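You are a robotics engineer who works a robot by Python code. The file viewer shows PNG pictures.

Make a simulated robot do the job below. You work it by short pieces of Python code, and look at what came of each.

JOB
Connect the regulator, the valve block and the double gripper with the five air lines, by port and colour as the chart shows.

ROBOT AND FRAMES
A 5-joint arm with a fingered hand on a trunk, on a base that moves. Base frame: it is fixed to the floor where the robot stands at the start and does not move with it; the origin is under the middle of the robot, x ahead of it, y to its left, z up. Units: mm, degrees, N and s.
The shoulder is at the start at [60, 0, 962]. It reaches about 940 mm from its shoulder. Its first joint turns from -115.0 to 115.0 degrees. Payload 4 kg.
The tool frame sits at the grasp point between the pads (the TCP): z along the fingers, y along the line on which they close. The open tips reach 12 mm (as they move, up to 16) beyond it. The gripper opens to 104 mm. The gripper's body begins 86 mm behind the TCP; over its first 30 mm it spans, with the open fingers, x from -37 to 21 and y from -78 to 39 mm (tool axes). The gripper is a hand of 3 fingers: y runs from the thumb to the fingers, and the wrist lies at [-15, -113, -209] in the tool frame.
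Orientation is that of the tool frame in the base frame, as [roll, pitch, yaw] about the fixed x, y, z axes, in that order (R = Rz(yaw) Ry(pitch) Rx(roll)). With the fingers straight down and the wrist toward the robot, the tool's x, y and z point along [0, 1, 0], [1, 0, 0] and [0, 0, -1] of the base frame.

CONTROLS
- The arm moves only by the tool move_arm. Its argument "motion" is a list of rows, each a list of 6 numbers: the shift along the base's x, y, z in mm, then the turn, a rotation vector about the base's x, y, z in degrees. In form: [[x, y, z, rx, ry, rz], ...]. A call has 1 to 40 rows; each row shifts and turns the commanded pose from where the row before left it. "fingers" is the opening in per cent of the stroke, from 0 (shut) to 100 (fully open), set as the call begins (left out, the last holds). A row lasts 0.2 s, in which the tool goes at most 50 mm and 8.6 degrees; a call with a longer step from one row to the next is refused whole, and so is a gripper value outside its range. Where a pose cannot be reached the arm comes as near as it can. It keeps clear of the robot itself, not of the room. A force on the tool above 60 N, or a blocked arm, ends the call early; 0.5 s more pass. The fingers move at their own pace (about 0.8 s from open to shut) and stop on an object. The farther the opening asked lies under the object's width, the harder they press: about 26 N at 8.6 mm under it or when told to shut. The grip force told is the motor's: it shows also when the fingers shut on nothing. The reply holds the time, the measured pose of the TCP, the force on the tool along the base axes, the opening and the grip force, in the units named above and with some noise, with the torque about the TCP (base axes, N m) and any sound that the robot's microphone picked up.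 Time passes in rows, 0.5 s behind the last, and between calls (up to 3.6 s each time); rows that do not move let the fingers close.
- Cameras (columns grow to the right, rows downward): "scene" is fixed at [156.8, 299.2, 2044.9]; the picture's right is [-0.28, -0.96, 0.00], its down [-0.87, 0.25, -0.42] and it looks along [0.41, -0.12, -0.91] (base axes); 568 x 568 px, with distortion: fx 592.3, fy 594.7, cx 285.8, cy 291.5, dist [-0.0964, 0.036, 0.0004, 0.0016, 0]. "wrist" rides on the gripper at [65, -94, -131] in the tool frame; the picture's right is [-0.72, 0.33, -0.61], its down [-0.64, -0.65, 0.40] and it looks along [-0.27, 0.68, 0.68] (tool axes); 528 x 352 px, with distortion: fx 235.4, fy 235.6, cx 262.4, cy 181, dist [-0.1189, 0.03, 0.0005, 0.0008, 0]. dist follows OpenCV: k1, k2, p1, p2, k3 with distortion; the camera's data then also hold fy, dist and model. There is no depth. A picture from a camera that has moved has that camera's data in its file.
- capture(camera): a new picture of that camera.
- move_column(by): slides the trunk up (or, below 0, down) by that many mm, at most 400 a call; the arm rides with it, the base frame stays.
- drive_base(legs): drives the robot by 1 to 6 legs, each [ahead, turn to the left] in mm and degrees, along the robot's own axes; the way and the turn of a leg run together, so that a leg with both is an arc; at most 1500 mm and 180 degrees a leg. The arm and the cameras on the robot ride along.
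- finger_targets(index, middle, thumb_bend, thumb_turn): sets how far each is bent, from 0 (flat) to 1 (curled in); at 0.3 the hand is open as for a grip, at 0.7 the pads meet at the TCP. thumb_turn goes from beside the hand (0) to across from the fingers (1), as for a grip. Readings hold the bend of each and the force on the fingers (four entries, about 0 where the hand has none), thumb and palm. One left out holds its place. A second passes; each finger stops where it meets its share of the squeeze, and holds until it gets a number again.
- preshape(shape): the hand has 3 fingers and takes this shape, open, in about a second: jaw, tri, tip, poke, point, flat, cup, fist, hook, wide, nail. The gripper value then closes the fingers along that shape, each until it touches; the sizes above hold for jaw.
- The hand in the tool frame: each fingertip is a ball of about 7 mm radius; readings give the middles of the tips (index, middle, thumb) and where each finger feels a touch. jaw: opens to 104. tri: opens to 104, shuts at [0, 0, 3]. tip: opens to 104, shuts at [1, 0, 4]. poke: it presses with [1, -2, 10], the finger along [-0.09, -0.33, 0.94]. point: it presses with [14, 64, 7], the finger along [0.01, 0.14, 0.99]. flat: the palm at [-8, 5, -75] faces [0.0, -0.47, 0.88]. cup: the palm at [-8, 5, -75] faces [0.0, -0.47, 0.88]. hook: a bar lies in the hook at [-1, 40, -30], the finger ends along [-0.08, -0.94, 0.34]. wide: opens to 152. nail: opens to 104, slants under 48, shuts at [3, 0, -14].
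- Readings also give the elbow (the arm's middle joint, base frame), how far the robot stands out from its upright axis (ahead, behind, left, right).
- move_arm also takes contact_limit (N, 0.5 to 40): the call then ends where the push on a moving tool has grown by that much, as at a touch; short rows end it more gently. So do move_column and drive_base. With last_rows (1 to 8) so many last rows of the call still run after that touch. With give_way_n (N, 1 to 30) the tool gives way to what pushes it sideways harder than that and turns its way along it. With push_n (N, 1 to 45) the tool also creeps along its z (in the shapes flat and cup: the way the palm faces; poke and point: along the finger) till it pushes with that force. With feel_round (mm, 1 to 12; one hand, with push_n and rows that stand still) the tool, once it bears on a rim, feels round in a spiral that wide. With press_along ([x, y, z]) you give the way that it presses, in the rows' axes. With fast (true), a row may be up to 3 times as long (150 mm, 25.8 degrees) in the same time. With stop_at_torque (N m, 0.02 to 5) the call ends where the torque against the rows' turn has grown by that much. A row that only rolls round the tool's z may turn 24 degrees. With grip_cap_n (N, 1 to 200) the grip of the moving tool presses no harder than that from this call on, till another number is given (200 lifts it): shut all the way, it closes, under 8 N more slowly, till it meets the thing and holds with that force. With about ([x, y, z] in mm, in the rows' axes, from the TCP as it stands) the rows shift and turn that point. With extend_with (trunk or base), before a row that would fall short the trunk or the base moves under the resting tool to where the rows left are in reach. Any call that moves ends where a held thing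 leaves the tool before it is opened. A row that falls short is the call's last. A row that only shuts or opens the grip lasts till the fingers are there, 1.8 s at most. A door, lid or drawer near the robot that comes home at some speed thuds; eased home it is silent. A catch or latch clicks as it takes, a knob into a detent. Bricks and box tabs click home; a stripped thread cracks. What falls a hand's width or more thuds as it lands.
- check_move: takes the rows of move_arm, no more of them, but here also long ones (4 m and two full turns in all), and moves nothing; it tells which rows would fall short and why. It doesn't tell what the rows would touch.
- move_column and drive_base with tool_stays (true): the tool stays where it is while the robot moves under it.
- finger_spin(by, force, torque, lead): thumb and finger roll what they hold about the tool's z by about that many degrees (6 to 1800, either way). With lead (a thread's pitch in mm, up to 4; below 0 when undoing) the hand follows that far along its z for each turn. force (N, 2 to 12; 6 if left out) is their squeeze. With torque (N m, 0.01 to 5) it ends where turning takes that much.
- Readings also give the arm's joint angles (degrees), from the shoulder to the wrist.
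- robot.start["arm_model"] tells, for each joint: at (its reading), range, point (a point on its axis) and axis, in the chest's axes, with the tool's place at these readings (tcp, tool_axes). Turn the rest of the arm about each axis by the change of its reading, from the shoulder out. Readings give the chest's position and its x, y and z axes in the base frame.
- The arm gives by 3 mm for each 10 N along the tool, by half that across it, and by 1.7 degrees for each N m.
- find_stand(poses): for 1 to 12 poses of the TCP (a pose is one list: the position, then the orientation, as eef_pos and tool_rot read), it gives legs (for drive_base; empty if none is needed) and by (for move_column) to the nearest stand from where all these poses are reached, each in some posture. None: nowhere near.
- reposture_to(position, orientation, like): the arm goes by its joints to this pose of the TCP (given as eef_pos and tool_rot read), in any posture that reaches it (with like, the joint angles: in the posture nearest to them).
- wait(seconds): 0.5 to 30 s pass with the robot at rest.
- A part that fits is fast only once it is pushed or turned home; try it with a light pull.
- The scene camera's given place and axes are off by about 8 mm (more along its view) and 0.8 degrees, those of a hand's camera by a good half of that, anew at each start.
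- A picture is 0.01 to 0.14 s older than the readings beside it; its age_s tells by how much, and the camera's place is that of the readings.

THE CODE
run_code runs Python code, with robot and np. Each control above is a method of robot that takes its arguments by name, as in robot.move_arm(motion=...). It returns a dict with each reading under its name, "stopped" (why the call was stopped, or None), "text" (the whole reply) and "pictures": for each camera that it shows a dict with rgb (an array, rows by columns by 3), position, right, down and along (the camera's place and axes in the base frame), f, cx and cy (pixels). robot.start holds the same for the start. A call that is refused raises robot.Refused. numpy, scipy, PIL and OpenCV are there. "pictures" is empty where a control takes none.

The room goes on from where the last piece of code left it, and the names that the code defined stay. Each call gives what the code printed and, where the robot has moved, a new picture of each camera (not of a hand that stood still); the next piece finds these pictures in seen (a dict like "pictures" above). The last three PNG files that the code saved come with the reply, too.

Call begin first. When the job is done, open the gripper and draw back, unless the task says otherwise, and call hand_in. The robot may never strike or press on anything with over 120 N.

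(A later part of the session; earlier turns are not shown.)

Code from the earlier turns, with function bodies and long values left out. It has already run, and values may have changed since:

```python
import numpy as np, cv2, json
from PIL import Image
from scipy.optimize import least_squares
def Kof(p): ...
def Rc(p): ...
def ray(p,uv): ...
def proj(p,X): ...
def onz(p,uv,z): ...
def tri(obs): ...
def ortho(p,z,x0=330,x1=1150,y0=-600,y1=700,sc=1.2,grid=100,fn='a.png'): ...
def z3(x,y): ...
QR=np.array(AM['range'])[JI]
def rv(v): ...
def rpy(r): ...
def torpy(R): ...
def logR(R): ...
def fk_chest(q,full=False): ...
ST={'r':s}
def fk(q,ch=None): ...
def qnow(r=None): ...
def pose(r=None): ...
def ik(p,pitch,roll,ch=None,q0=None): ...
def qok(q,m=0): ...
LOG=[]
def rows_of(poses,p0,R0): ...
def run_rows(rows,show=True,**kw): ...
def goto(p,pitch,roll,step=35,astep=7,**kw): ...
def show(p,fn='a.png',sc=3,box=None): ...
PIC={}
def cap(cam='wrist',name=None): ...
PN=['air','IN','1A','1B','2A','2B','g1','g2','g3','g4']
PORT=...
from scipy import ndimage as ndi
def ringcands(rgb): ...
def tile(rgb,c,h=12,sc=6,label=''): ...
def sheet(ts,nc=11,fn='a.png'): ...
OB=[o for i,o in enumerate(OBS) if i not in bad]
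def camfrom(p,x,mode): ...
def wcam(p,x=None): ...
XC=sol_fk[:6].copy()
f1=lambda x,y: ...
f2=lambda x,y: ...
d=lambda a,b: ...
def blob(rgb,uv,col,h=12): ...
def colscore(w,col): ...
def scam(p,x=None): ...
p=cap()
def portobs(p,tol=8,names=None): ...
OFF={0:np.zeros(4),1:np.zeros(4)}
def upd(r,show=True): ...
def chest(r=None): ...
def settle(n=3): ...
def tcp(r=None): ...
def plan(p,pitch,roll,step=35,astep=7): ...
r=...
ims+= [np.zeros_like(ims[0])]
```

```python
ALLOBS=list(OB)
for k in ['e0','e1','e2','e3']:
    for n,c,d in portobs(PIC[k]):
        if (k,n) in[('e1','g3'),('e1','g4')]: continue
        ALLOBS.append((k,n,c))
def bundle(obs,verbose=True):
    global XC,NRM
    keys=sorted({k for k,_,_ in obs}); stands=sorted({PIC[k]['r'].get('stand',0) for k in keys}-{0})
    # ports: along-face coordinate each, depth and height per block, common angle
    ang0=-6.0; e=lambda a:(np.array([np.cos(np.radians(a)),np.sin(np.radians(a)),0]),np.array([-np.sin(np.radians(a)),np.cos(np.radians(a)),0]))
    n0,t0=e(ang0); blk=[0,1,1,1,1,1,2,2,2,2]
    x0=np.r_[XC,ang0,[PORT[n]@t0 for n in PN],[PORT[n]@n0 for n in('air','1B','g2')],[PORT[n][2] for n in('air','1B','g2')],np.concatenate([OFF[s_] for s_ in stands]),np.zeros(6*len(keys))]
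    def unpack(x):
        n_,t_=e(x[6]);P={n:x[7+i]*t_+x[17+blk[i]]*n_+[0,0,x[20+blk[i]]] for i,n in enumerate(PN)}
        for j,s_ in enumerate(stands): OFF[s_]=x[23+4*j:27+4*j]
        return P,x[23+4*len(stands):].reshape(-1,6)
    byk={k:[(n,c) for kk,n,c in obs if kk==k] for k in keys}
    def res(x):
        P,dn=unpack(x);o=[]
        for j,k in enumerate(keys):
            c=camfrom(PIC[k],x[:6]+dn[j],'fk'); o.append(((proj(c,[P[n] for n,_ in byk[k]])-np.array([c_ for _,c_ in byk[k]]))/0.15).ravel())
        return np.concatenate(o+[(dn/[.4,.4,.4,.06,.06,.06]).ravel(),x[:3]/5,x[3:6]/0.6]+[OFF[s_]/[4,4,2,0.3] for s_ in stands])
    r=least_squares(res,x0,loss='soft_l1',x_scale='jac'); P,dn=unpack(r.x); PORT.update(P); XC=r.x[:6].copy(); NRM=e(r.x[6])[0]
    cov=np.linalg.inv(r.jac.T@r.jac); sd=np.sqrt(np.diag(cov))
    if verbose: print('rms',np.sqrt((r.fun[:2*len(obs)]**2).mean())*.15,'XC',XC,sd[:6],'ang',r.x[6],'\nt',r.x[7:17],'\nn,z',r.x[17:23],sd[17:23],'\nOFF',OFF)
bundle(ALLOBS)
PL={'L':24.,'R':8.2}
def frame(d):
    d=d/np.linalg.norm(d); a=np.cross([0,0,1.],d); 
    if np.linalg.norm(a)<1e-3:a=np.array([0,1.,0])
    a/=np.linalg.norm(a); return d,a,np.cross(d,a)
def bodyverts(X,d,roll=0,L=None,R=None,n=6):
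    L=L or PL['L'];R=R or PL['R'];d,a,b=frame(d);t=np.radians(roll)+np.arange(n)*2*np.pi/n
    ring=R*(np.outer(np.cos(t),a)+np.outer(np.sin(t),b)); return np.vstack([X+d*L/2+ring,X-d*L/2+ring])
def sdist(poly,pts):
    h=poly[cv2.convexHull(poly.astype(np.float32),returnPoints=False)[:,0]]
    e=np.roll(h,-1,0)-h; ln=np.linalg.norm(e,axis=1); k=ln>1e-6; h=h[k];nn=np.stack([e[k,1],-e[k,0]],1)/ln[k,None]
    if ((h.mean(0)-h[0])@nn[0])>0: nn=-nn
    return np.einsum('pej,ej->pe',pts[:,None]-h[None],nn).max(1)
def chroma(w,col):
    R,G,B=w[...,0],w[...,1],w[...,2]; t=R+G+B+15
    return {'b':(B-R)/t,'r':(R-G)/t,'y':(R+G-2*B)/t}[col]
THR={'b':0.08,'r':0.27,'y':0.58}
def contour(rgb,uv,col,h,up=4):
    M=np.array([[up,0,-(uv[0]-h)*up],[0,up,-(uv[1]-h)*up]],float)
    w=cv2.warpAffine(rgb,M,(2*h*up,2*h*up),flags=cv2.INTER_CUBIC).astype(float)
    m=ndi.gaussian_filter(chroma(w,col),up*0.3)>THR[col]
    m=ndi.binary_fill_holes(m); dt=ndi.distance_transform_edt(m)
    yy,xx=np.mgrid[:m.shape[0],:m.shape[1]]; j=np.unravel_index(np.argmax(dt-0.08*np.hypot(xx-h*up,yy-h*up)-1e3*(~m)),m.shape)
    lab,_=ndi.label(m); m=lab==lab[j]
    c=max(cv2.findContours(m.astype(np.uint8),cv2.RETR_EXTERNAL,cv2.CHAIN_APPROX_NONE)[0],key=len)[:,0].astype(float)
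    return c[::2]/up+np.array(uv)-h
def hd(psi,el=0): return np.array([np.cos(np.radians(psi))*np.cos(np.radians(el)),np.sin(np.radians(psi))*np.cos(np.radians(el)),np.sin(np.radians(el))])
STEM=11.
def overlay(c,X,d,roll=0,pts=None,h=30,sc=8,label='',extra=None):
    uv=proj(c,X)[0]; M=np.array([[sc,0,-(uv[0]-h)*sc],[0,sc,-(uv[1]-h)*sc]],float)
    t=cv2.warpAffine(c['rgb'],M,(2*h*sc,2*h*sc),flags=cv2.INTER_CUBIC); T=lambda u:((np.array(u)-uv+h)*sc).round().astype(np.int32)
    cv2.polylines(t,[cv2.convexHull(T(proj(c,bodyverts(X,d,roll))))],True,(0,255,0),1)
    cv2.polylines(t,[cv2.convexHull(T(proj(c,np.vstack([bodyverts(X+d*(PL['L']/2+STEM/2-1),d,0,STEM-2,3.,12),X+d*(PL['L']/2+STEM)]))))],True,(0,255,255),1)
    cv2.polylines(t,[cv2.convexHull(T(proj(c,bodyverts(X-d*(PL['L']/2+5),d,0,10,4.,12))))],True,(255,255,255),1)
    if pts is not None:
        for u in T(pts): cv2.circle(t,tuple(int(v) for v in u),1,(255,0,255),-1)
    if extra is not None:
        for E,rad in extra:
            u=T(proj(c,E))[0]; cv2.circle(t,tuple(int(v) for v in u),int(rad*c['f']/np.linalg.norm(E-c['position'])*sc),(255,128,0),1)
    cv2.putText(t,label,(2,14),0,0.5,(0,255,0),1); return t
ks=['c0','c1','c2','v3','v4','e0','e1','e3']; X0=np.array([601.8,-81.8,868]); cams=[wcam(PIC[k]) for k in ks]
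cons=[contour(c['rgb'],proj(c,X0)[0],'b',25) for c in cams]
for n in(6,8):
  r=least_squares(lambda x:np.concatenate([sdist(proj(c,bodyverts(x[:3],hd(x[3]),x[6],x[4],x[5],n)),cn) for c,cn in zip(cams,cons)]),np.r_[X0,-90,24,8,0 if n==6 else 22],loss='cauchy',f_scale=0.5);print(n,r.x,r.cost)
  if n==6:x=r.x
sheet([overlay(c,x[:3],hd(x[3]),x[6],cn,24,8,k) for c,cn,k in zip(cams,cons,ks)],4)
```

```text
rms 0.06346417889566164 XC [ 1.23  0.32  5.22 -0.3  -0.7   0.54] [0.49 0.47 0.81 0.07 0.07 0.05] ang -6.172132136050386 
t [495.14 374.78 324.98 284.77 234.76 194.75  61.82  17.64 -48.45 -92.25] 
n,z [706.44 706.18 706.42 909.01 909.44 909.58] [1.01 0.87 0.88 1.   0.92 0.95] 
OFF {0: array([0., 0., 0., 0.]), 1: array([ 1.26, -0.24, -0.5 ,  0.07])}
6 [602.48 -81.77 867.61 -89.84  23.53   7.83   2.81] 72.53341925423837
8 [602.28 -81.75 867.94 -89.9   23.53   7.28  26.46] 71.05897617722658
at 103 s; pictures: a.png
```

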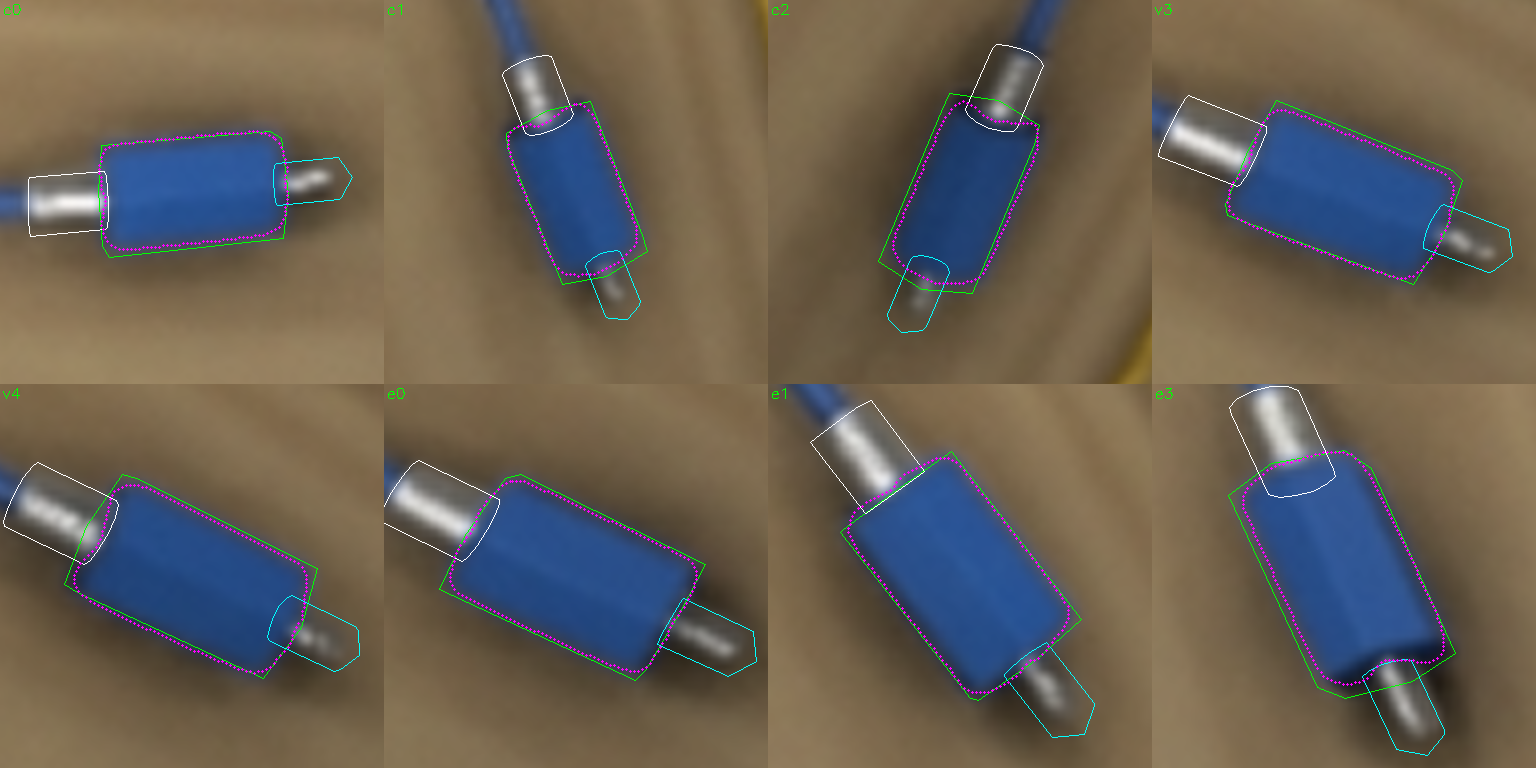

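```python
ZP=867.6; ZT=860.6; STEM=10.; PL.update(L=23.8,R=8.0)
GC=np.array([0.3,-0.7,3.4])
TAN=np.array([-NRM[1],NRM[0],0]); UP=np.array([0,0,1.])
def locate(p,X0,psi0,col,cam=None,z=None):
    c=cam or wcam(p); X0=np.array([X0[0],X0[1],z or ZP]); uv=proj(c,X0)[0]
    h=int(max(12,24*c['f']/np.linalg.norm(X0-c['position']))); cn=contour(c['rgb'],uv,col,h)
    X1=onz(c,cn.mean(0),X0[2])
    r=min([least_squares(lambda x:sdist(proj(c,bodyverts(np.r_[x[:2],X0[2]],hd(x[2]))),cn),np.r_[X1[:2],psi0+dp],loss='cauchy',f_scale=0.5) for dp in(-15,0,15)],key=lambda r:r.cost)
    X=np.r_[r.x[:2],X0[2]]; return X,r.x[2],overlay(c,X,hd(r.x[2]),0,cn,30,8,'%.1f %.1f psi %.1f'%tuple(r.x))
def ikg(pt,X,v,d,q0=None,ch=None):
    """tool point pt at X, tool vector v along d"""
    ch=ch or chest(); v=np.array(v,float)/np.linalg.norm(v)
    def f(q):
        p,R=fk(q,ch); return np.r_[p+R@pt-X,200*(R@v-d)]
    best=None
    l=ch[1].T@(np.array(X)-ch[0])-[60,0,0]; a=-np.degrees(np.arctan2(l[1],l[0]))
    seeds=[q0] if q0 is not None else [[a,30,90,w,ro] for w in(20,60) for ro in(0,60,-60,130,-130)]
    sols=[]
    for sd in seeds:
        r=least_squares(f,np.clip(sd,QR[:,0]+1e-3,QR[:,1]-1e-3),bounds=(QR[:,0],QR[:,1]))
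        sols.append((r.x,float(np.linalg.norm(r.fun))))
    ok=[s_ for s_ in sols if s_[1]<0.5]
    if ok: return max(ok,key=lambda s_:-fk(s_[0],ch)[1][2,2])
    return min(sols,key=lambda s_:s_[1])
def ikpick(X,psi,typ,phi=0,q0=None,ch=None):
    p=hd(psi); u=np.cross(p,UP)*(1 if typ=='A' else -1); y=u*np.cos(np.radians(phi))-UP*np.sin(np.radians(phi))
    q,e=ikg(GC,np.array(X,float),[0,1,0],y,q0,ch); R=fk(q,ch)[1]
    return q,e,float(np.degrees(np.arcsin(R[:,2]@p)))
def pr(q): return q[1]+q[2]+q[3],q[4]
def gotoq(q,**kw): return goto(fk(q)[0],*pr(q),**kw)
def fine(q,n=3,tol=0.6,show=False):
    pt,Rt=fk(q)
    for i in range(n):
        settle(2); p,R=tcp(); dp=pt-p; dr=logR(Rt@R.T)
        if np.linalg.norm(dp)<tol and np.linalg.norm(dr)<0.6: break
        upd(robot.move_arm(motion=[list(map(float,np.r_[dp,dr]))]),show)
    else: settle(2)
    p,R=tcp(); print('fine err',p-pt,logR(R@Rt.T),'F',np.array(ST['r']['contact_force']))
def tips(r=None):
    r=r or ST['r'];p,R=tcp(r); return [p+R@np.array(t) for t in r['fingertips']]
X,psi,t=locate(PIC['e4'],(872,-335),-92,'b'); print(X,psi)
q,e,lam=ikpick(X+[0,0,35],psi,'B'); print(q,e,lam)
gotoq(q,fingers=32); settle(); p=cap()
X2,psi2,t2=locate(p,X,psi,'b'); print(X2,psi2)
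c=wcam(p); t3=overlay(c,fk(qnow())[0],hd(psi),0,None,60,4,extra=[(T,7) for T in tips()])
sheet([t,t2,t3],3)
```

```text
[ 872.05 -334.33  867.6 ] -97.33125549363874
[ 7.43 70.   46.64 26.23 -5.4 ] 5.246513259623772e-13 3.244085711703319
t 104.6 p [ 870.83 -340.67  906.02] F [0.1, 0.6, -0.2] open 32.0 0.2 q [ 7.9 69.8 47.  26.1 -5.7] stop: None
[ 871.35 -333.33  867.6 ] -96.46673908964445
at 106 s; pictures: scene, wrist, a.png
```

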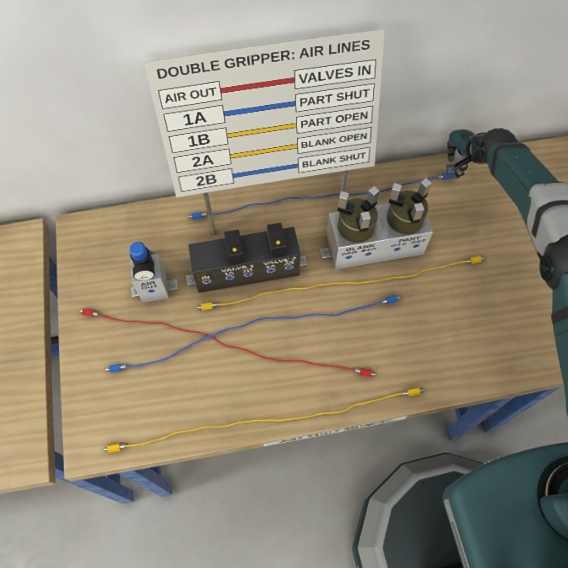

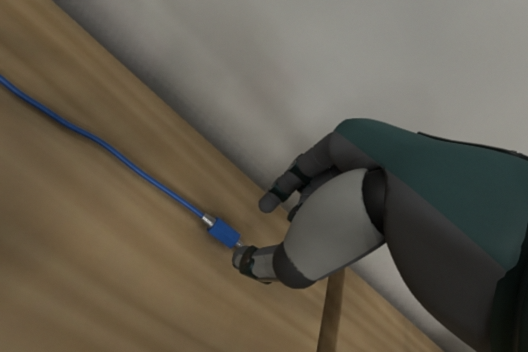

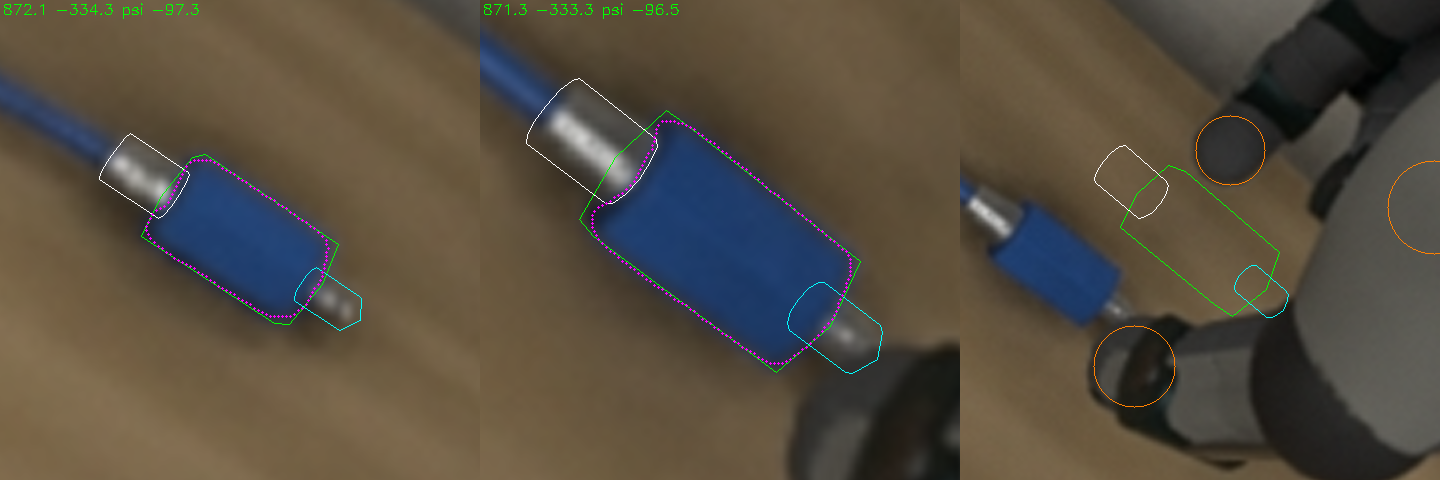

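```python
X,psi=X2,psi2
q,e,lam=ikpick(X+[0,0,22],psi,'B'); pt,Rt=fk(q)
for i in range(5):
    p,R=tcp(); dp=pt-p; dr=logR(Rt@R.T); print(dp,dr,qnow())
    if np.linalg.norm(dp)<0.5: break
    upd(robot.move_arm(motion=[list(map(float,np.r_[dp,dr]))]),False); settle(2)
p,R=tcp(); print(pt-p)
r=upd(robot.move_arm(motion=[[0,0,-3,0,0,0]]*9,contact_limit=3)); print(r['text']); settle(); print(tips())
```

```text
[  1.67   7.19 -13.15] [-0.4   0.01  1.09] [ 7.9 69.7 47.2 26.  -5.7]
[-0.35 -0.32 -1.16] [-0.08  0.04  0.1 ] [ 7.3 71.1 46.5 25.2 -6.2]
[-0.91 -1.38  0.68] [ 0.15 -0.01 -0.33] [ 7.2 71.4 46.2 25.2 -6.6]
[ 0.34 -0.37  0.64] [ 0.04  0.02 -0.07] [ 7.3 71.1 46.8 24.9 -6.4]
[ 0.7  -0.45  0.84] [ 0.02 -0.08 -0.07] [ 7.3 71.1 46.8 25.  -6.4]
[-0.23 -0.26  0.27]
t 115.7 p [ 873.11 -330.51  871.82] F [0.0, 0.5, -0.6] open 34.7 0.0 q [ 7.1 73.8 44.9 24.2 -6.2] stop: stopped in row 9: the force on the tool changed by as much as was asked; the commanded pose now lies on the row's line, as far along as the tool got
clock: 115.7
eef_pos: [873.9, -330.6, 871.6]
tool_rot: [179.9, 3.7, 83.6]
contact_force: [0.0, 0.5, -0.6]
ft_torque: [-0.03, 0.0, -0.01]
opening: 34.7
gripper_force: 0.0
shape: tip
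bend: [0.57, 0.93, 0.57, 1.0]
finger forces: [0.1, 0.0, 0.0, 0.1, 0.1, 0.0]
fingertips: [[0.6, 23.5, 3.3], [-8.8, -4.2, -47.4], [0.6, -25.6, 2.9]]
joint angles: [7.1, 73.8, 0.0, 44.9, 0.0, 24.2, -6.2]
elbow: [437.5, -254.3, 1219.9]
joints allow a turn about the tool's z of: [0.0, 0.0]
trunk travel left (down, up): [-674.0, 316.0]
robot x, y, heading: [44.5, -184.4, -4.4]
stands out: [883.0, 286.0, 326.0, 326.0]
chest position: [47.0, -184.3, 1161.0]
chest axes: [[0.9972, -0.0744, -0.0001], [0.0744, 0.9972, -0.0001], [0.0001, 0.0001, 1.0]]
stopped in row 9: the force on the tool changed by as much as was asked; the commanded pose now lies on the row's line, as far along as the tool got
[array([ 897.98, -333.98,  869.93]), array([ 868.87, -335.79,  920.45]), array([ 848.31, -327.35,  869.63])]
at 117 s; pictures: scene, wrist
```

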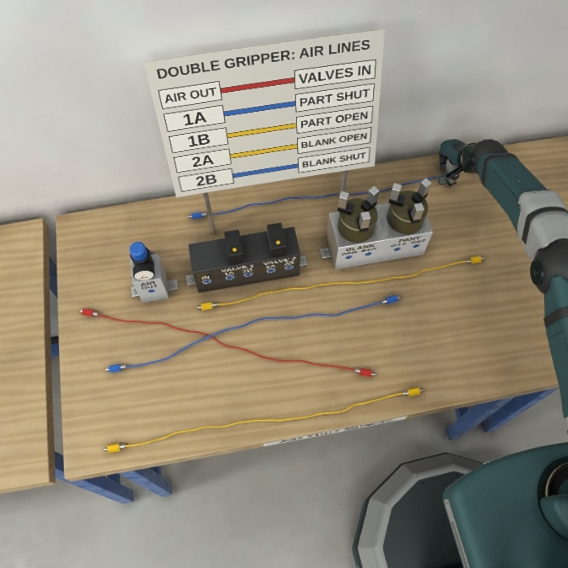

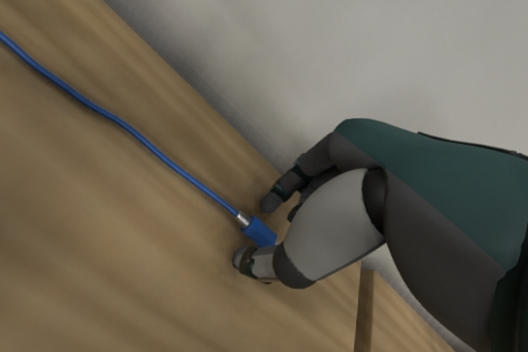

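```python
def row(v,show=True,**kw): return upd(robot.move_arm(motion=[list(map(float,np.r_[v,np.zeros(6-len(v))]))],**kw),show)
for i in range(3):
    row([-0.5,-0.3,-0.8],False); r=settle(2); print(tips()[0],tips()[2],np.array(r['contact_force']),r['finger forces'])
    if r['contact_force'][2]>1.0: break
r=row([0,0,0],fingers=0); print(r['text'])
r=run_rows([[0,0,6,0,0,0]]*5); settle(); p=cap(); print(ST['r']['text'])
show(p,'a.png',8,(200,170,330,290))
```

```text
[ 896.19 -335.09  868.56] [ 846.52 -328.44  868.35] [0.1 0.  0.1] [0.0, 0.0, 0.0, 0.1, 0.1, 0.0]
[ 896.64 -335.15  869.35] [ 847.83 -328.89  869.25] [0.95 0.2  2.35] [0.0, 0.1, 0.0, 0.1, 2.5, 0.1]
t 121.2 p [ 871.17 -331.63  871.27] F [-1.6, 0.5, 3.4] open 23.9 0.0 q [ 7.2 73.7 45.2 24.2 -6.3] stop: None
clock: 121.2
eef_pos: [870.0, -331.4, 873.5]
tool_rot: [-179.8, 3.9, 83.5]
contact_force: [-1.6, 0.5, 3.4]
mean force: [-0.78, 0.75, 3.06]
ft_torque: [-0.01, 0.1, 0.01]
opening: 23.9
gripper_force: 0.0
shape: tip
bend: [0.6, 0.93, 0.61, 1.0]
finger forces: [0.1, 0.0, 0.0, 0.0, 3.4, 0.0]
fingertips: [[-0.5, 19.6, 4.7], [-8.8, -4.2, -47.4], [-0.6, -20.2, 3.6]]
touch: [-, -, [2.8, -23.2, 12.4]]
joint angles: [7.2, 73.7, 0.0, 45.2, 0.0, 24.2, -6.3]
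elbow: [438.6, -253.9, 1220.8]
joints allow a turn about the tool's z of: [0.0, 0.0]
trunk travel left (down, up): [-674.0, 316.0]
robot x, y, heading: [44.5, -184.4, -4.4]
stands out: [878.0, 286.0, 326.0, 326.0]
chest position: [46.5, -184.2, 1161.0]
chest axes: [[0.9972, -0.0745, 0.0004], [0.0745, 0.9972, -0.0001], [-0.0004, 0.0001, 1.0]]
t 122.7 p [ 870.68 -332.8   900.3 ] F [-0.5, 0.7, 0.2] open 0.0 26.0 q [ 7.3 70.  47.6 25.3 -6.3] stop: None
clock: 124.2
eef_pos: [870.3, -332.8, 901.7]
tool_rot: [-180.0, 3.7, 83.5]
contact_force: [0.5, 0.4, -0.8]
mean force: [0.56, 0.07, -0.03]
ft_torque: [0.0, -0.03, 0.03]
opening: 0.0
gripper_force: 26.1
shape: tip
bend: [0.75, 1.0, 0.75, 1.0]
finger forces: [0.1, 0.1, 0.1, 0.0, 0.0, 0.1]
fingertips: [[4.1, -9.6, -2.0], [-8.7, -2.0, -58.2], [-6.4, 5.8, -3.3]]
joint angles: [7.3, 70.0, 0.0, 47.5, 0.0, 25.3, -6.3]
elbow: [433.0, -254.8, 1240.3]
trunk travel left (down, up): [-674.0, 316.0]
robot x, y, heading: [44.5, -184.4, -4.4]
stands out: [875.0, 286.0, 326.0, 326.0]
chest position: [47.0, -184.3, 1161.0]
chest axes: [[0.9972, -0.0745, -0.0001], [0.0745, 0.9972, -0.0001], [0.0001, 0.0, 1.0]]
at 124 s; pictures: scene, wrist, a.png
```

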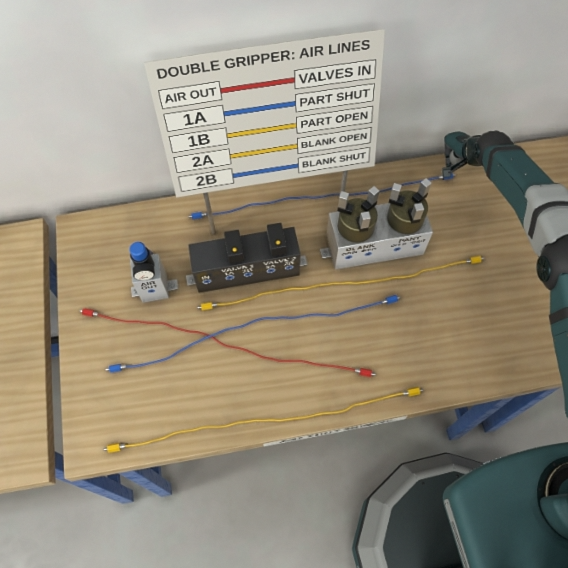

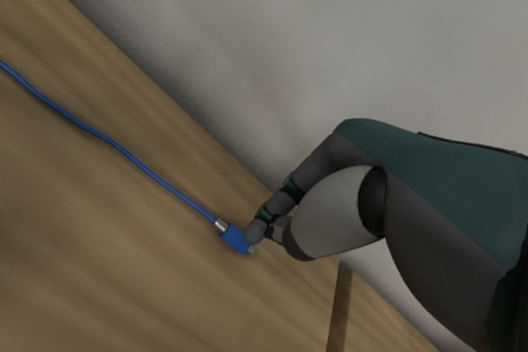

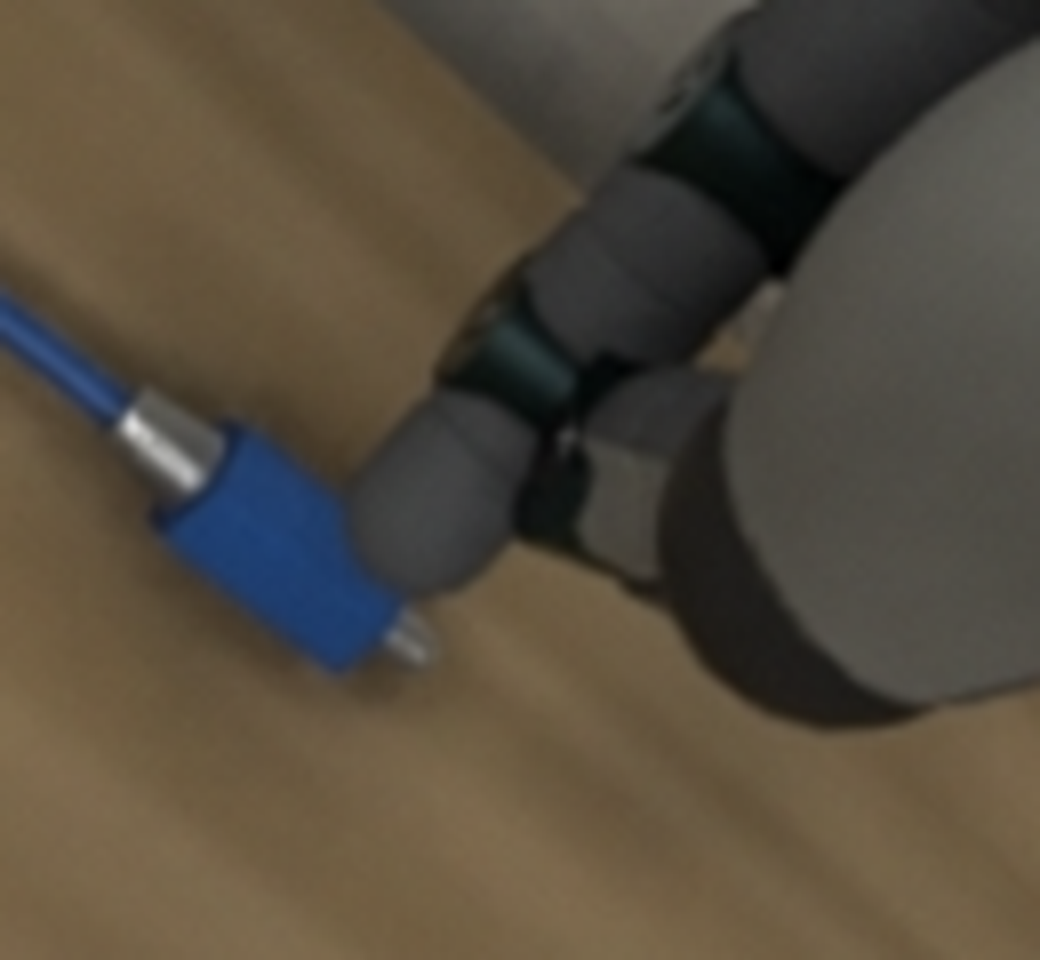

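```python
def hold(n=3,show=False,**kw): return upd(robot.move_arm(motion=[[0]*6]*n,**kw),show)
def brief():
    r=ST['r']; print('open %.1f grip %.1f'%(r['opening'],r['gripper_force']),'ff',r['finger forces'],'tips',np.array(r['fingertips'])[[0,2]].ravel(),'touch',r.get('touch'),'F',np.array(r.get('mean force',r['contact_force'])))
hold(3,fingers=32); settle(); brief(); p=cap()
X,psi,t=locate(p,X,psi,'b'); print(X,psi)
def descend(X,psi,typ,phi=2.5,back=2.0):
    G=X-back*hd(psi)
    q,e,lam=ikpick(G+[0,0,7],psi,typ,phi,q0=qnow()); assert e<0.5; print('lam',lam)
    gotoq(q,step=8,show=False); fine(q,4,0.7)
    F0=np.array(ST['r']['contact_force'])
    for i in range(10):
        qq,_,_=ikpick(G+[0,0,tcp()[0][2]+(tcp()[1]@GC)[2]-G[2]],psi,typ,phi,q0=qnow()); d=fk(qq)[0]-tcp()[0]
        row([0.5*d[0],0.5*d[1],-1.5 if i<2 else -0.9],False); r=hold(3); F=np.array(r['mean force'])
        pc=tcp()[0]+tcp()[1]@GC; print(i,pc-G,F,r['finger forces'])
        if F[2]>1.0 or max(r['finger forces'])>0.8: break
    return F
F=descend(X,psi,'B')
row([0,0,0.5+0.3*F[2]],False); hold(3); brief()
hold(5,fingers=0); brief(); hold(5); brief()
p=cap(); show(p,'a.png',8,(200,170,330,290))
```

```text
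open 32.1 grip 0.0 ff [0.0, 0.1, 0.1, 0.0, 0.0, 0.1] tips [  1.   24.    4.2  -1.  -25.2   2.2] touch None F [-0.2   0.28 -0.12]
[ 870.62 -336.38  867.6 ] -97.13008216933842
lam 3.2046182440005433
fine err [0.47 0.35 0.26] [-0.14 -0.04  0.24] F [ 0.1  -0.3  -0.25]
0 [1.12 0.21 6.27] [0.14 0.06 0.25] [0.0, 0.1, 0.0, 0.0, 0.0, 0.1]
1 [-0.45  0.54  4.33] [-0.17  0.08  0.15] [0.1, 0.0, 0.0, 0.0, 0.1, 0.0]
2 [0.59 0.33 3.14] [ 0.13 -0.15 -0.06] [0.0, 0.0, 0.0, 0.0, 0.1, 0.1]
3 [-0.7  -0.94  1.97] [ 0.2  -0.22 -0.02] [0.0, 0.0, 0.1, 0.1, 0.0, 0.1]
4 [0.76 0.18 1.72] [0.27 0.03 1.35] [1.8, 0.1, 0.0, 0.0, 0.0, 0.0]
open 32.6 grip 0.1 ff [0.6, 0.1, 0.1, 0.0, 0.0, 0.0] tips [  0.5  23.2   4.8  -1.  -25.2   2.2] touch [[3.2, 25.5, 12.6], None, None] F [ 0.16 -0.06  0.7 ]
open 8.2 grip 4.7 ff [3.8, 0.0, 0.0, 0.0, 3.9, 0.0] tips [  1.6   6.4   2.5   0.6 -13.5   2.1] touch [[1.2, 3.0, 5.2], None, [0.7, -8.3, 4.8]] F [-0.09 -0.18  1.91]
open 8.2 grip 4.7 ff [3.8, 0.0, 0.0, 0.1, 3.8, 0.0] tips [  1.6   6.4   2.5   0.6 -13.5   2.1] touch [[1.0, 3.2, 5.6], None, [0.8, -7.4, 5.5]] F [-0.35 -0.58  3.37]
at 146 s; pictures: scene, wrist, a.png
```

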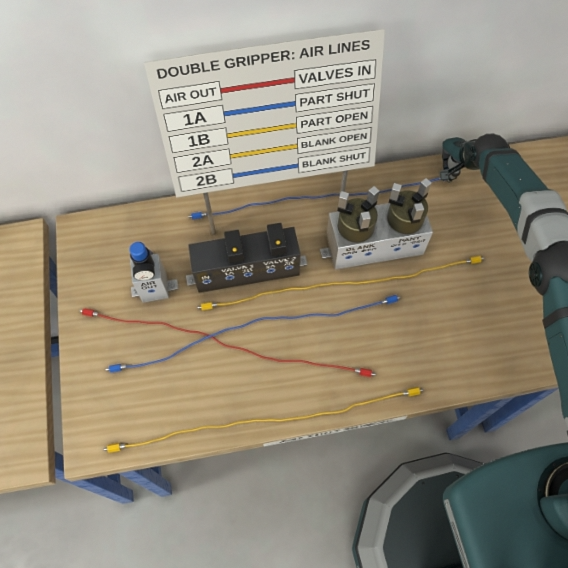

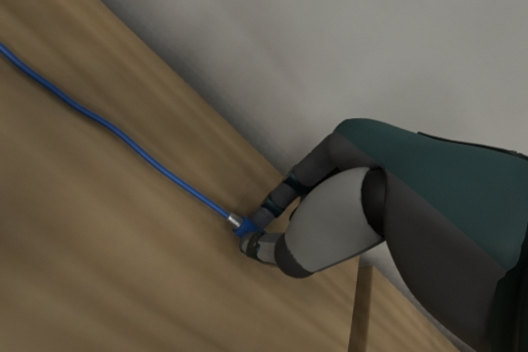

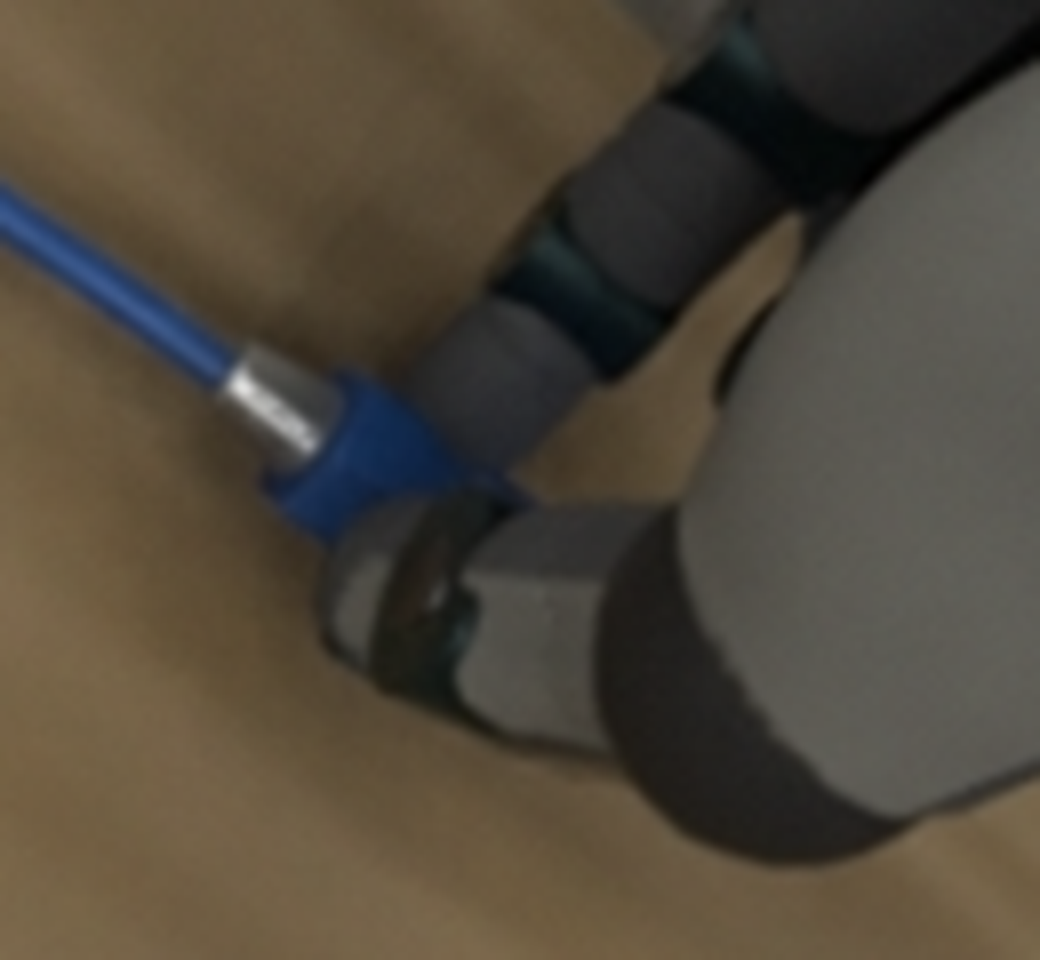

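```python
print(tcp()[0],tips())
hold(4,fingers=24); brief(); print(tcp()[0])
r=hold(5,push_n=2.5); brief(); print(tcp()[0],r['stopped'])
r=hold(6,push_n=2.5,fingers=0); brief(); print(tcp()[0],r['stopped'])
r=hold(6,push_n=2.5); brief(); print(tcp()[0],r['stopped'])
p=cap(); show(p,'a.png',8,(200,170,330,290))
```

```text
[ 872.48 -334.4   876.6 ] [array([ 878.9 , -333.72,  873.76]), array([ 870.19, -339.79,  927.62]), array([ 859.06, -332.3 ,  874.99])]
open 28.6 grip 0.1 ff [0.0, 0.0, 0.1, 0.1, 0.1, 0.1] tips [  0.   19.7   2.6   0.6 -21.3   3.2] touch None F [-0.28  0.01  1.09]
[ 872.14 -334.33  873.72]
open 25.7 grip 0.1 ff [3.5, 0.1, 0.0, 0.0, 0.1, 0.0] tips [  0.1  19.5   4.    0.6 -21.3   3.2] touch [[3.6, 20.7, 12.1], None, None] F [-0.18  0.35  1.94]
[ 872.65 -334.32  873.44] None
open 9.9 grip 5.5 ff [4.6, 0.1, 0.0, 0.0, 4.8, 0.0] tips [  1.3  10.1   4.1   0.3 -14.5   2.7] touch [[1.0, 5.9, 7.5], None, [1.1, -8.9, 6.1]] F [ 0.58 -0.14  3.04]
[ 871.81 -334.23  872.54] None
open 10.0 grip 4.8 ff [4.7, 0.0, 0.1, 0.0, 4.8, 0.2] tips [  1.3  10.1   4.1   0.3 -14.5   2.7] touch [[0.6, 6.2, 7.5], None, [0.7, -9.1, 6.2]] F [0.31 0.03 2.59]
[ 871.82 -334.21  872.62] None
at 153 s; pictures: scene, wrist, a.png
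```

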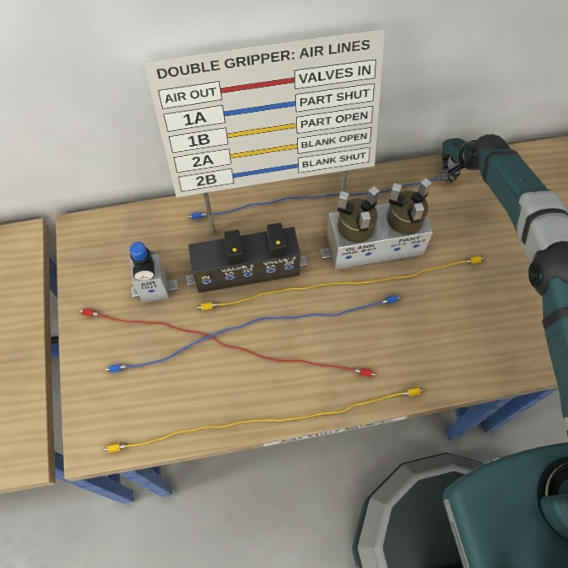

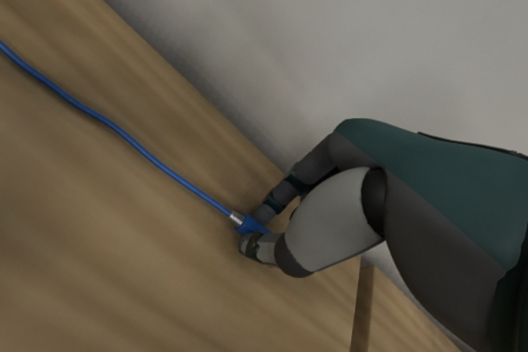

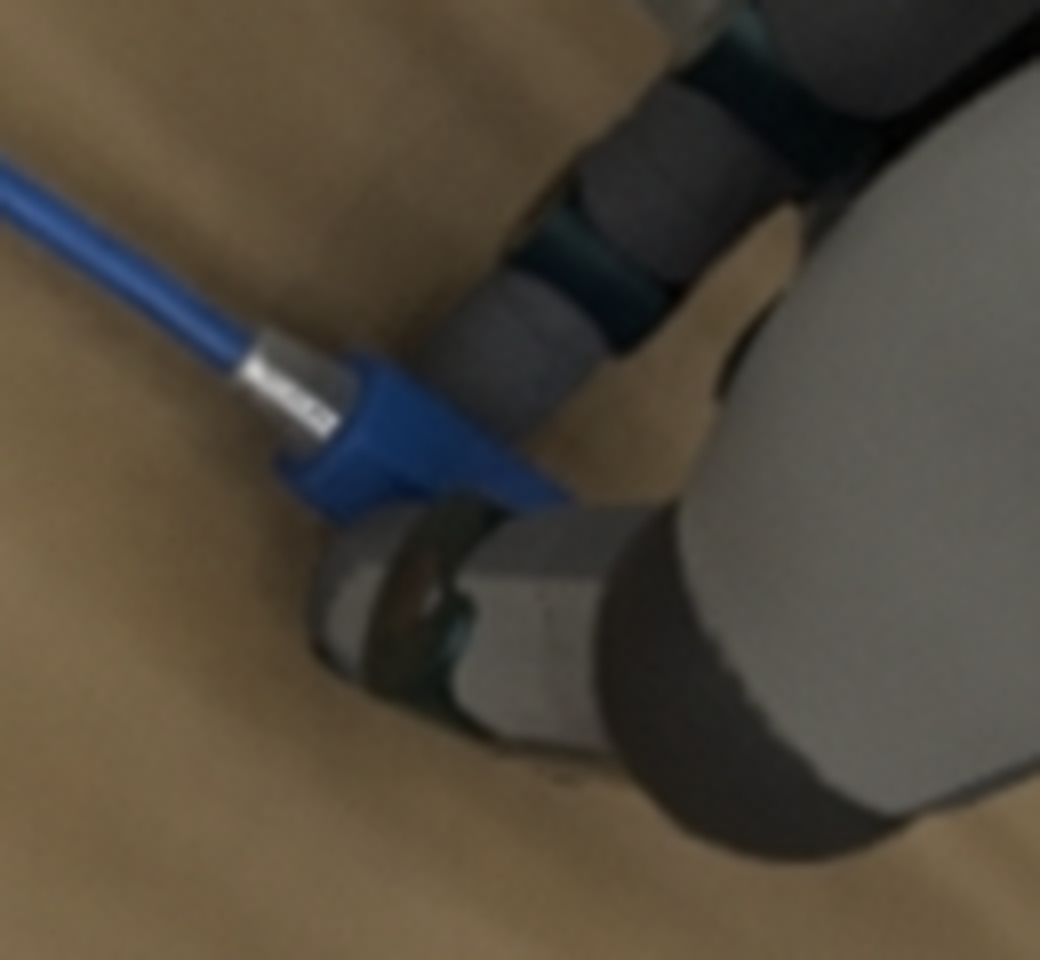

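```python
run_rows([[0,0,4,0,0,0]]*6); brief(); hold(5); brief()
p=cap(); show(p,'a.png',8,(200,170,330,290))
hold(5,fingers=0); brief()
p=cap(); show(p,'b.png',8,(200,170,330,290))
```

```text
t 154.3 p [ 873.5  -334.52  885.31] F [0.6, 0.3, 0.3] open 0.3 13.9 q [ 7.4 74.8 39.8 30.7 -5.9] stop: stopped in row 5: the held thing left the tool; the commanded pose is now the measured one
clock: 154.3
eef_pos: [873.6, -335.4, 885.3]
tool_rot: [-177.7, 3.4, 83.1]
contact_force: [0.6, 0.3, 0.3]
ft_torque: [-0.01, 0.01, 0.0]
opening: 0.3
gripper_force: 13.9
shape: tip
bend: [0.7, 0.93, 0.7, 1.0]
finger forces: [0.0, 0.0, 0.0, 0.0, 0.0, 0.0]
fingertips: [[1.7, 3.9, 4.1], [-9.3, -4.1, -47.1], [0.1, -7.7, 3.1]]
joint angles: [7.4, 74.8, 0.0, 39.8, 0.0, 30.7, -5.9]
elbow: [438.3, -259.6, 1217.1]
joints allow a turn about the tool's z of: [0.0, 0.0]
trunk travel left (down, up): [-674.0, 316.0]
robot x, y, heading: [44.5, -184.4, -4.4]
stands out: [880.0, 286.0, 326.0, 326.0]
chest position: [47.0, -184.3, 1161.0]
chest axes: [[0.9972, -0.0744, -0.0001], [0.0744, 0.9972, 0.0], [0.0001, 0.0, 1.0]]
stopped in row 5: the held thing left the tool; the commanded pose is now the measured one
open 0.3 grip 13.9 ff [0.0, 0.0, 0.0, 0.0, 0.0, 0.0] tips [ 1.7  3.9  4.1  0.1 -7.7  3.1] touch None F [0.6 0.3 0.3]
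open 0.3 grip 25.7 ff [0.0, 0.1, 0.1, 0.1, 0.1, 0.0] tips [ 1.1  0.5  2.6 -3.7 -5.   1.7] touch None F [-0.03 -0.03 -0.05]
open 0.3 grip 26.4 ff [0.0, 0.1, 0.0, 0.0, 0.1, 0.1] tips [ 1.1  0.5  2.6 -3.7 -5.   1.7] touch None F [0.18 0.06 0.02]
at 157 s; pictures: scene, wrist, a.png, b.png
```

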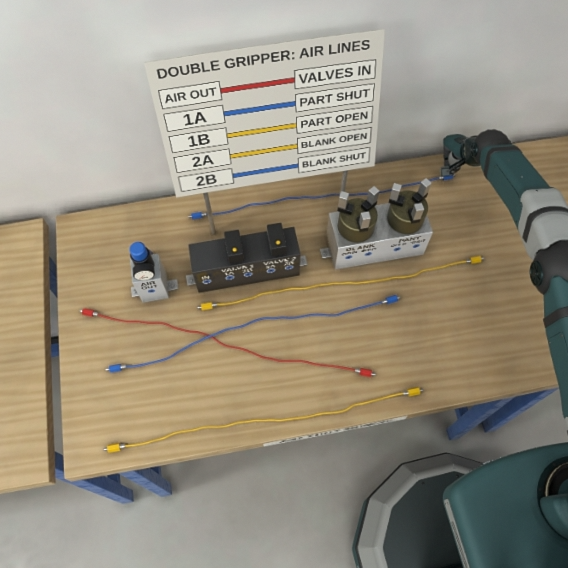

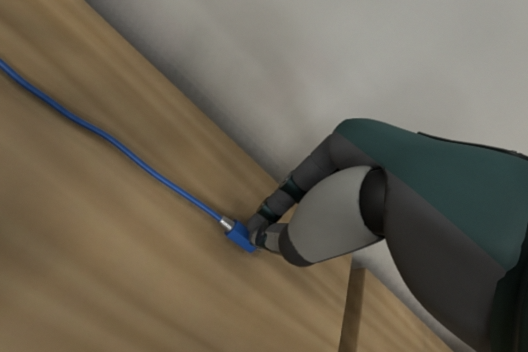

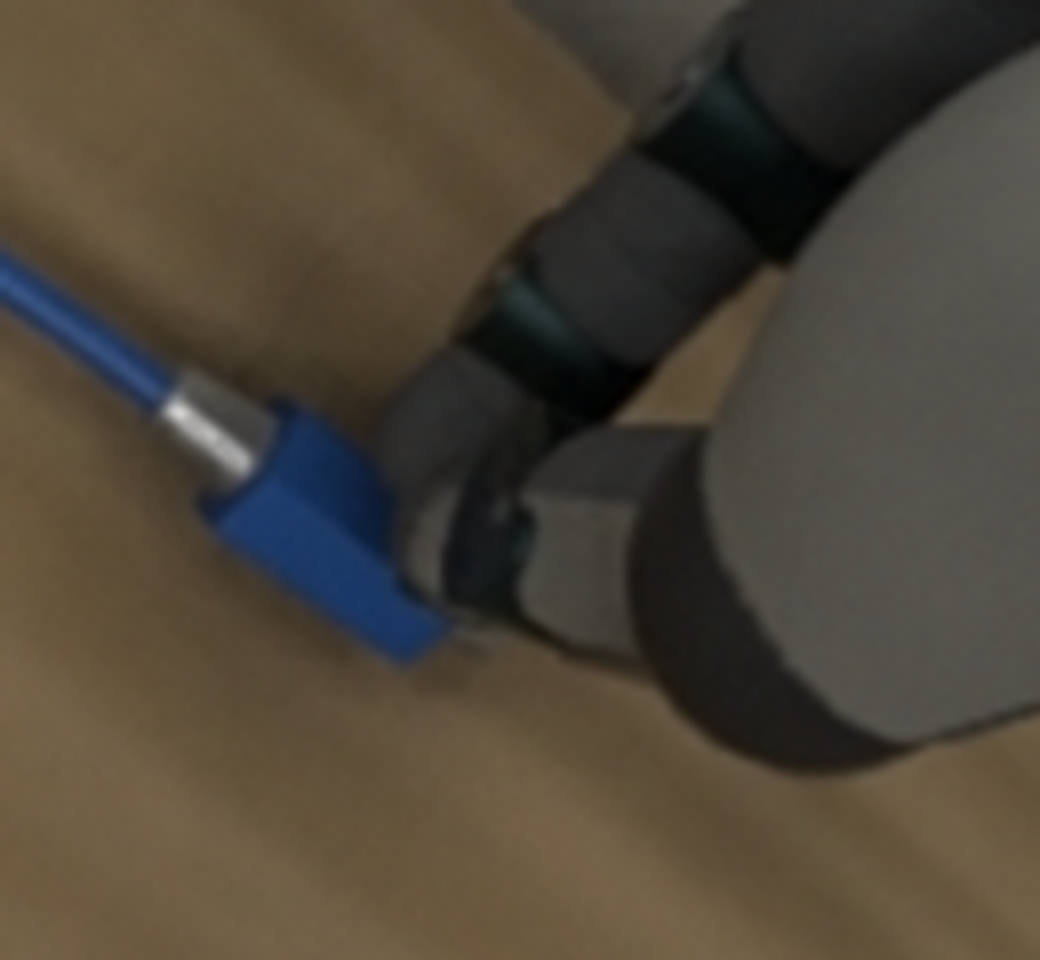

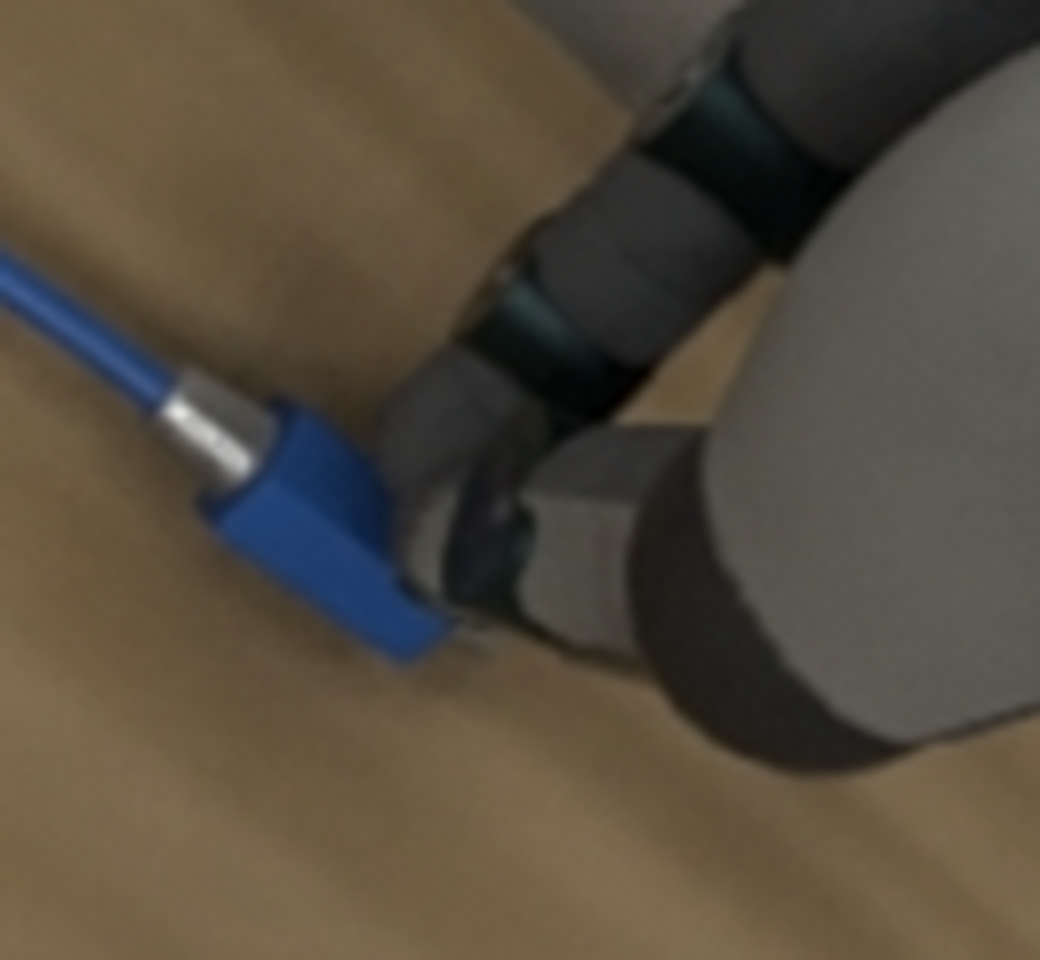

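```python
run_rows([[0,0,10,0,0,0]]*3,fingers=30)
upd(robot.preshape(shape='nail'),False); hold(5,fingers=27); settle(); brief()
GC=np.array([2.6,-0.8,-14.7])
p=cap(); X,psi,t=locate(p,X,psi,'b'); print(X,psi)
G=X-1.0*hd(psi); q,e,lam=ikpick(G+[0,0,6],psi,'B',0,q0=qnow()); print(q,lam)
qq,_,_=ikpick(G+[0,0,25],psi,'B',0,q0=qnow()); gotoq(qq,step=10); fine(qq,2,1.0)
gotoq(q,step=8); fine(q,4,0.7); brief()
r=hold(6,push_n=3); brief(); print(tcp()[0]+tcp()[1]@GC-G,r['stopped'])
p=cap(); show(p,'a.png',8,(200,170,330,290)); sheet([t],1,'b.png')
```

```text
t 158.0 p [ 873.51 -334.54  914.65] F [0.4, 1.0, 0.2] open 29.0 0.1 q [ 7.4 71.6 41.2 32.5 -5.9] stop: None
open 28.3 grip 0.1 ff [0.1, 0.0, 0.0, 0.0, 0.0, 0.0] tips [  1.6  20.9 -14.3   2.5 -22.2 -15.9] touch None F [ 0.01 -0.43 -0.53]
[ 869.69 -334.22  867.6 ] -94.70576456377171
[ 7.51 74.8  45.11 22.76 -8.79] 5.301953493224066
t 164.0 p [ 871.13 -337.2   879.54] F [-0.7, -0.9, 0.2] open 28.3 0.0 q [ 7.5 72.6 46.  24.1 -8.6] stop: None
fine err [0.28 0.14 0.57] [ 0.14  0.11 -0.14] F [ 1.   -0.1  -0.35]
t 166.0 p [ 870.25 -337.05  858.7 ] F [-0.9, 1.8, 0.2] open 28.3 0.0 q [ 7.5 74.9 45.  22.8 -8.6] stop: None
fine err [ 0.15  0.22 -0.58] [ 0.11 -0.04 -0.14] F [ 0.45 -0.5   0.85]
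open 28.3 grip 0.1 ff [0.0, 0.0, 0.0, 0.1, 0.0, 0.0] tips [  1.6  20.9 -14.3   2.5 -22.2 -15.9] touch None F [0.19 0.1  0.06]
open 28.4 grip 0.2 ff [2.2, 0.0, 0.0, 0.0, 0.1, 0.1] tips [  1.6  20.9 -14.3   2.5 -22.2 -15.9] touch [[6.4, 16.4, -7.5], None, None] F [ 0.01 -0.06  0.5 ]
[ 0.11  0.03 -0.05] None
at 169 s; pictures: scene, wrist, a.png, b.png
```

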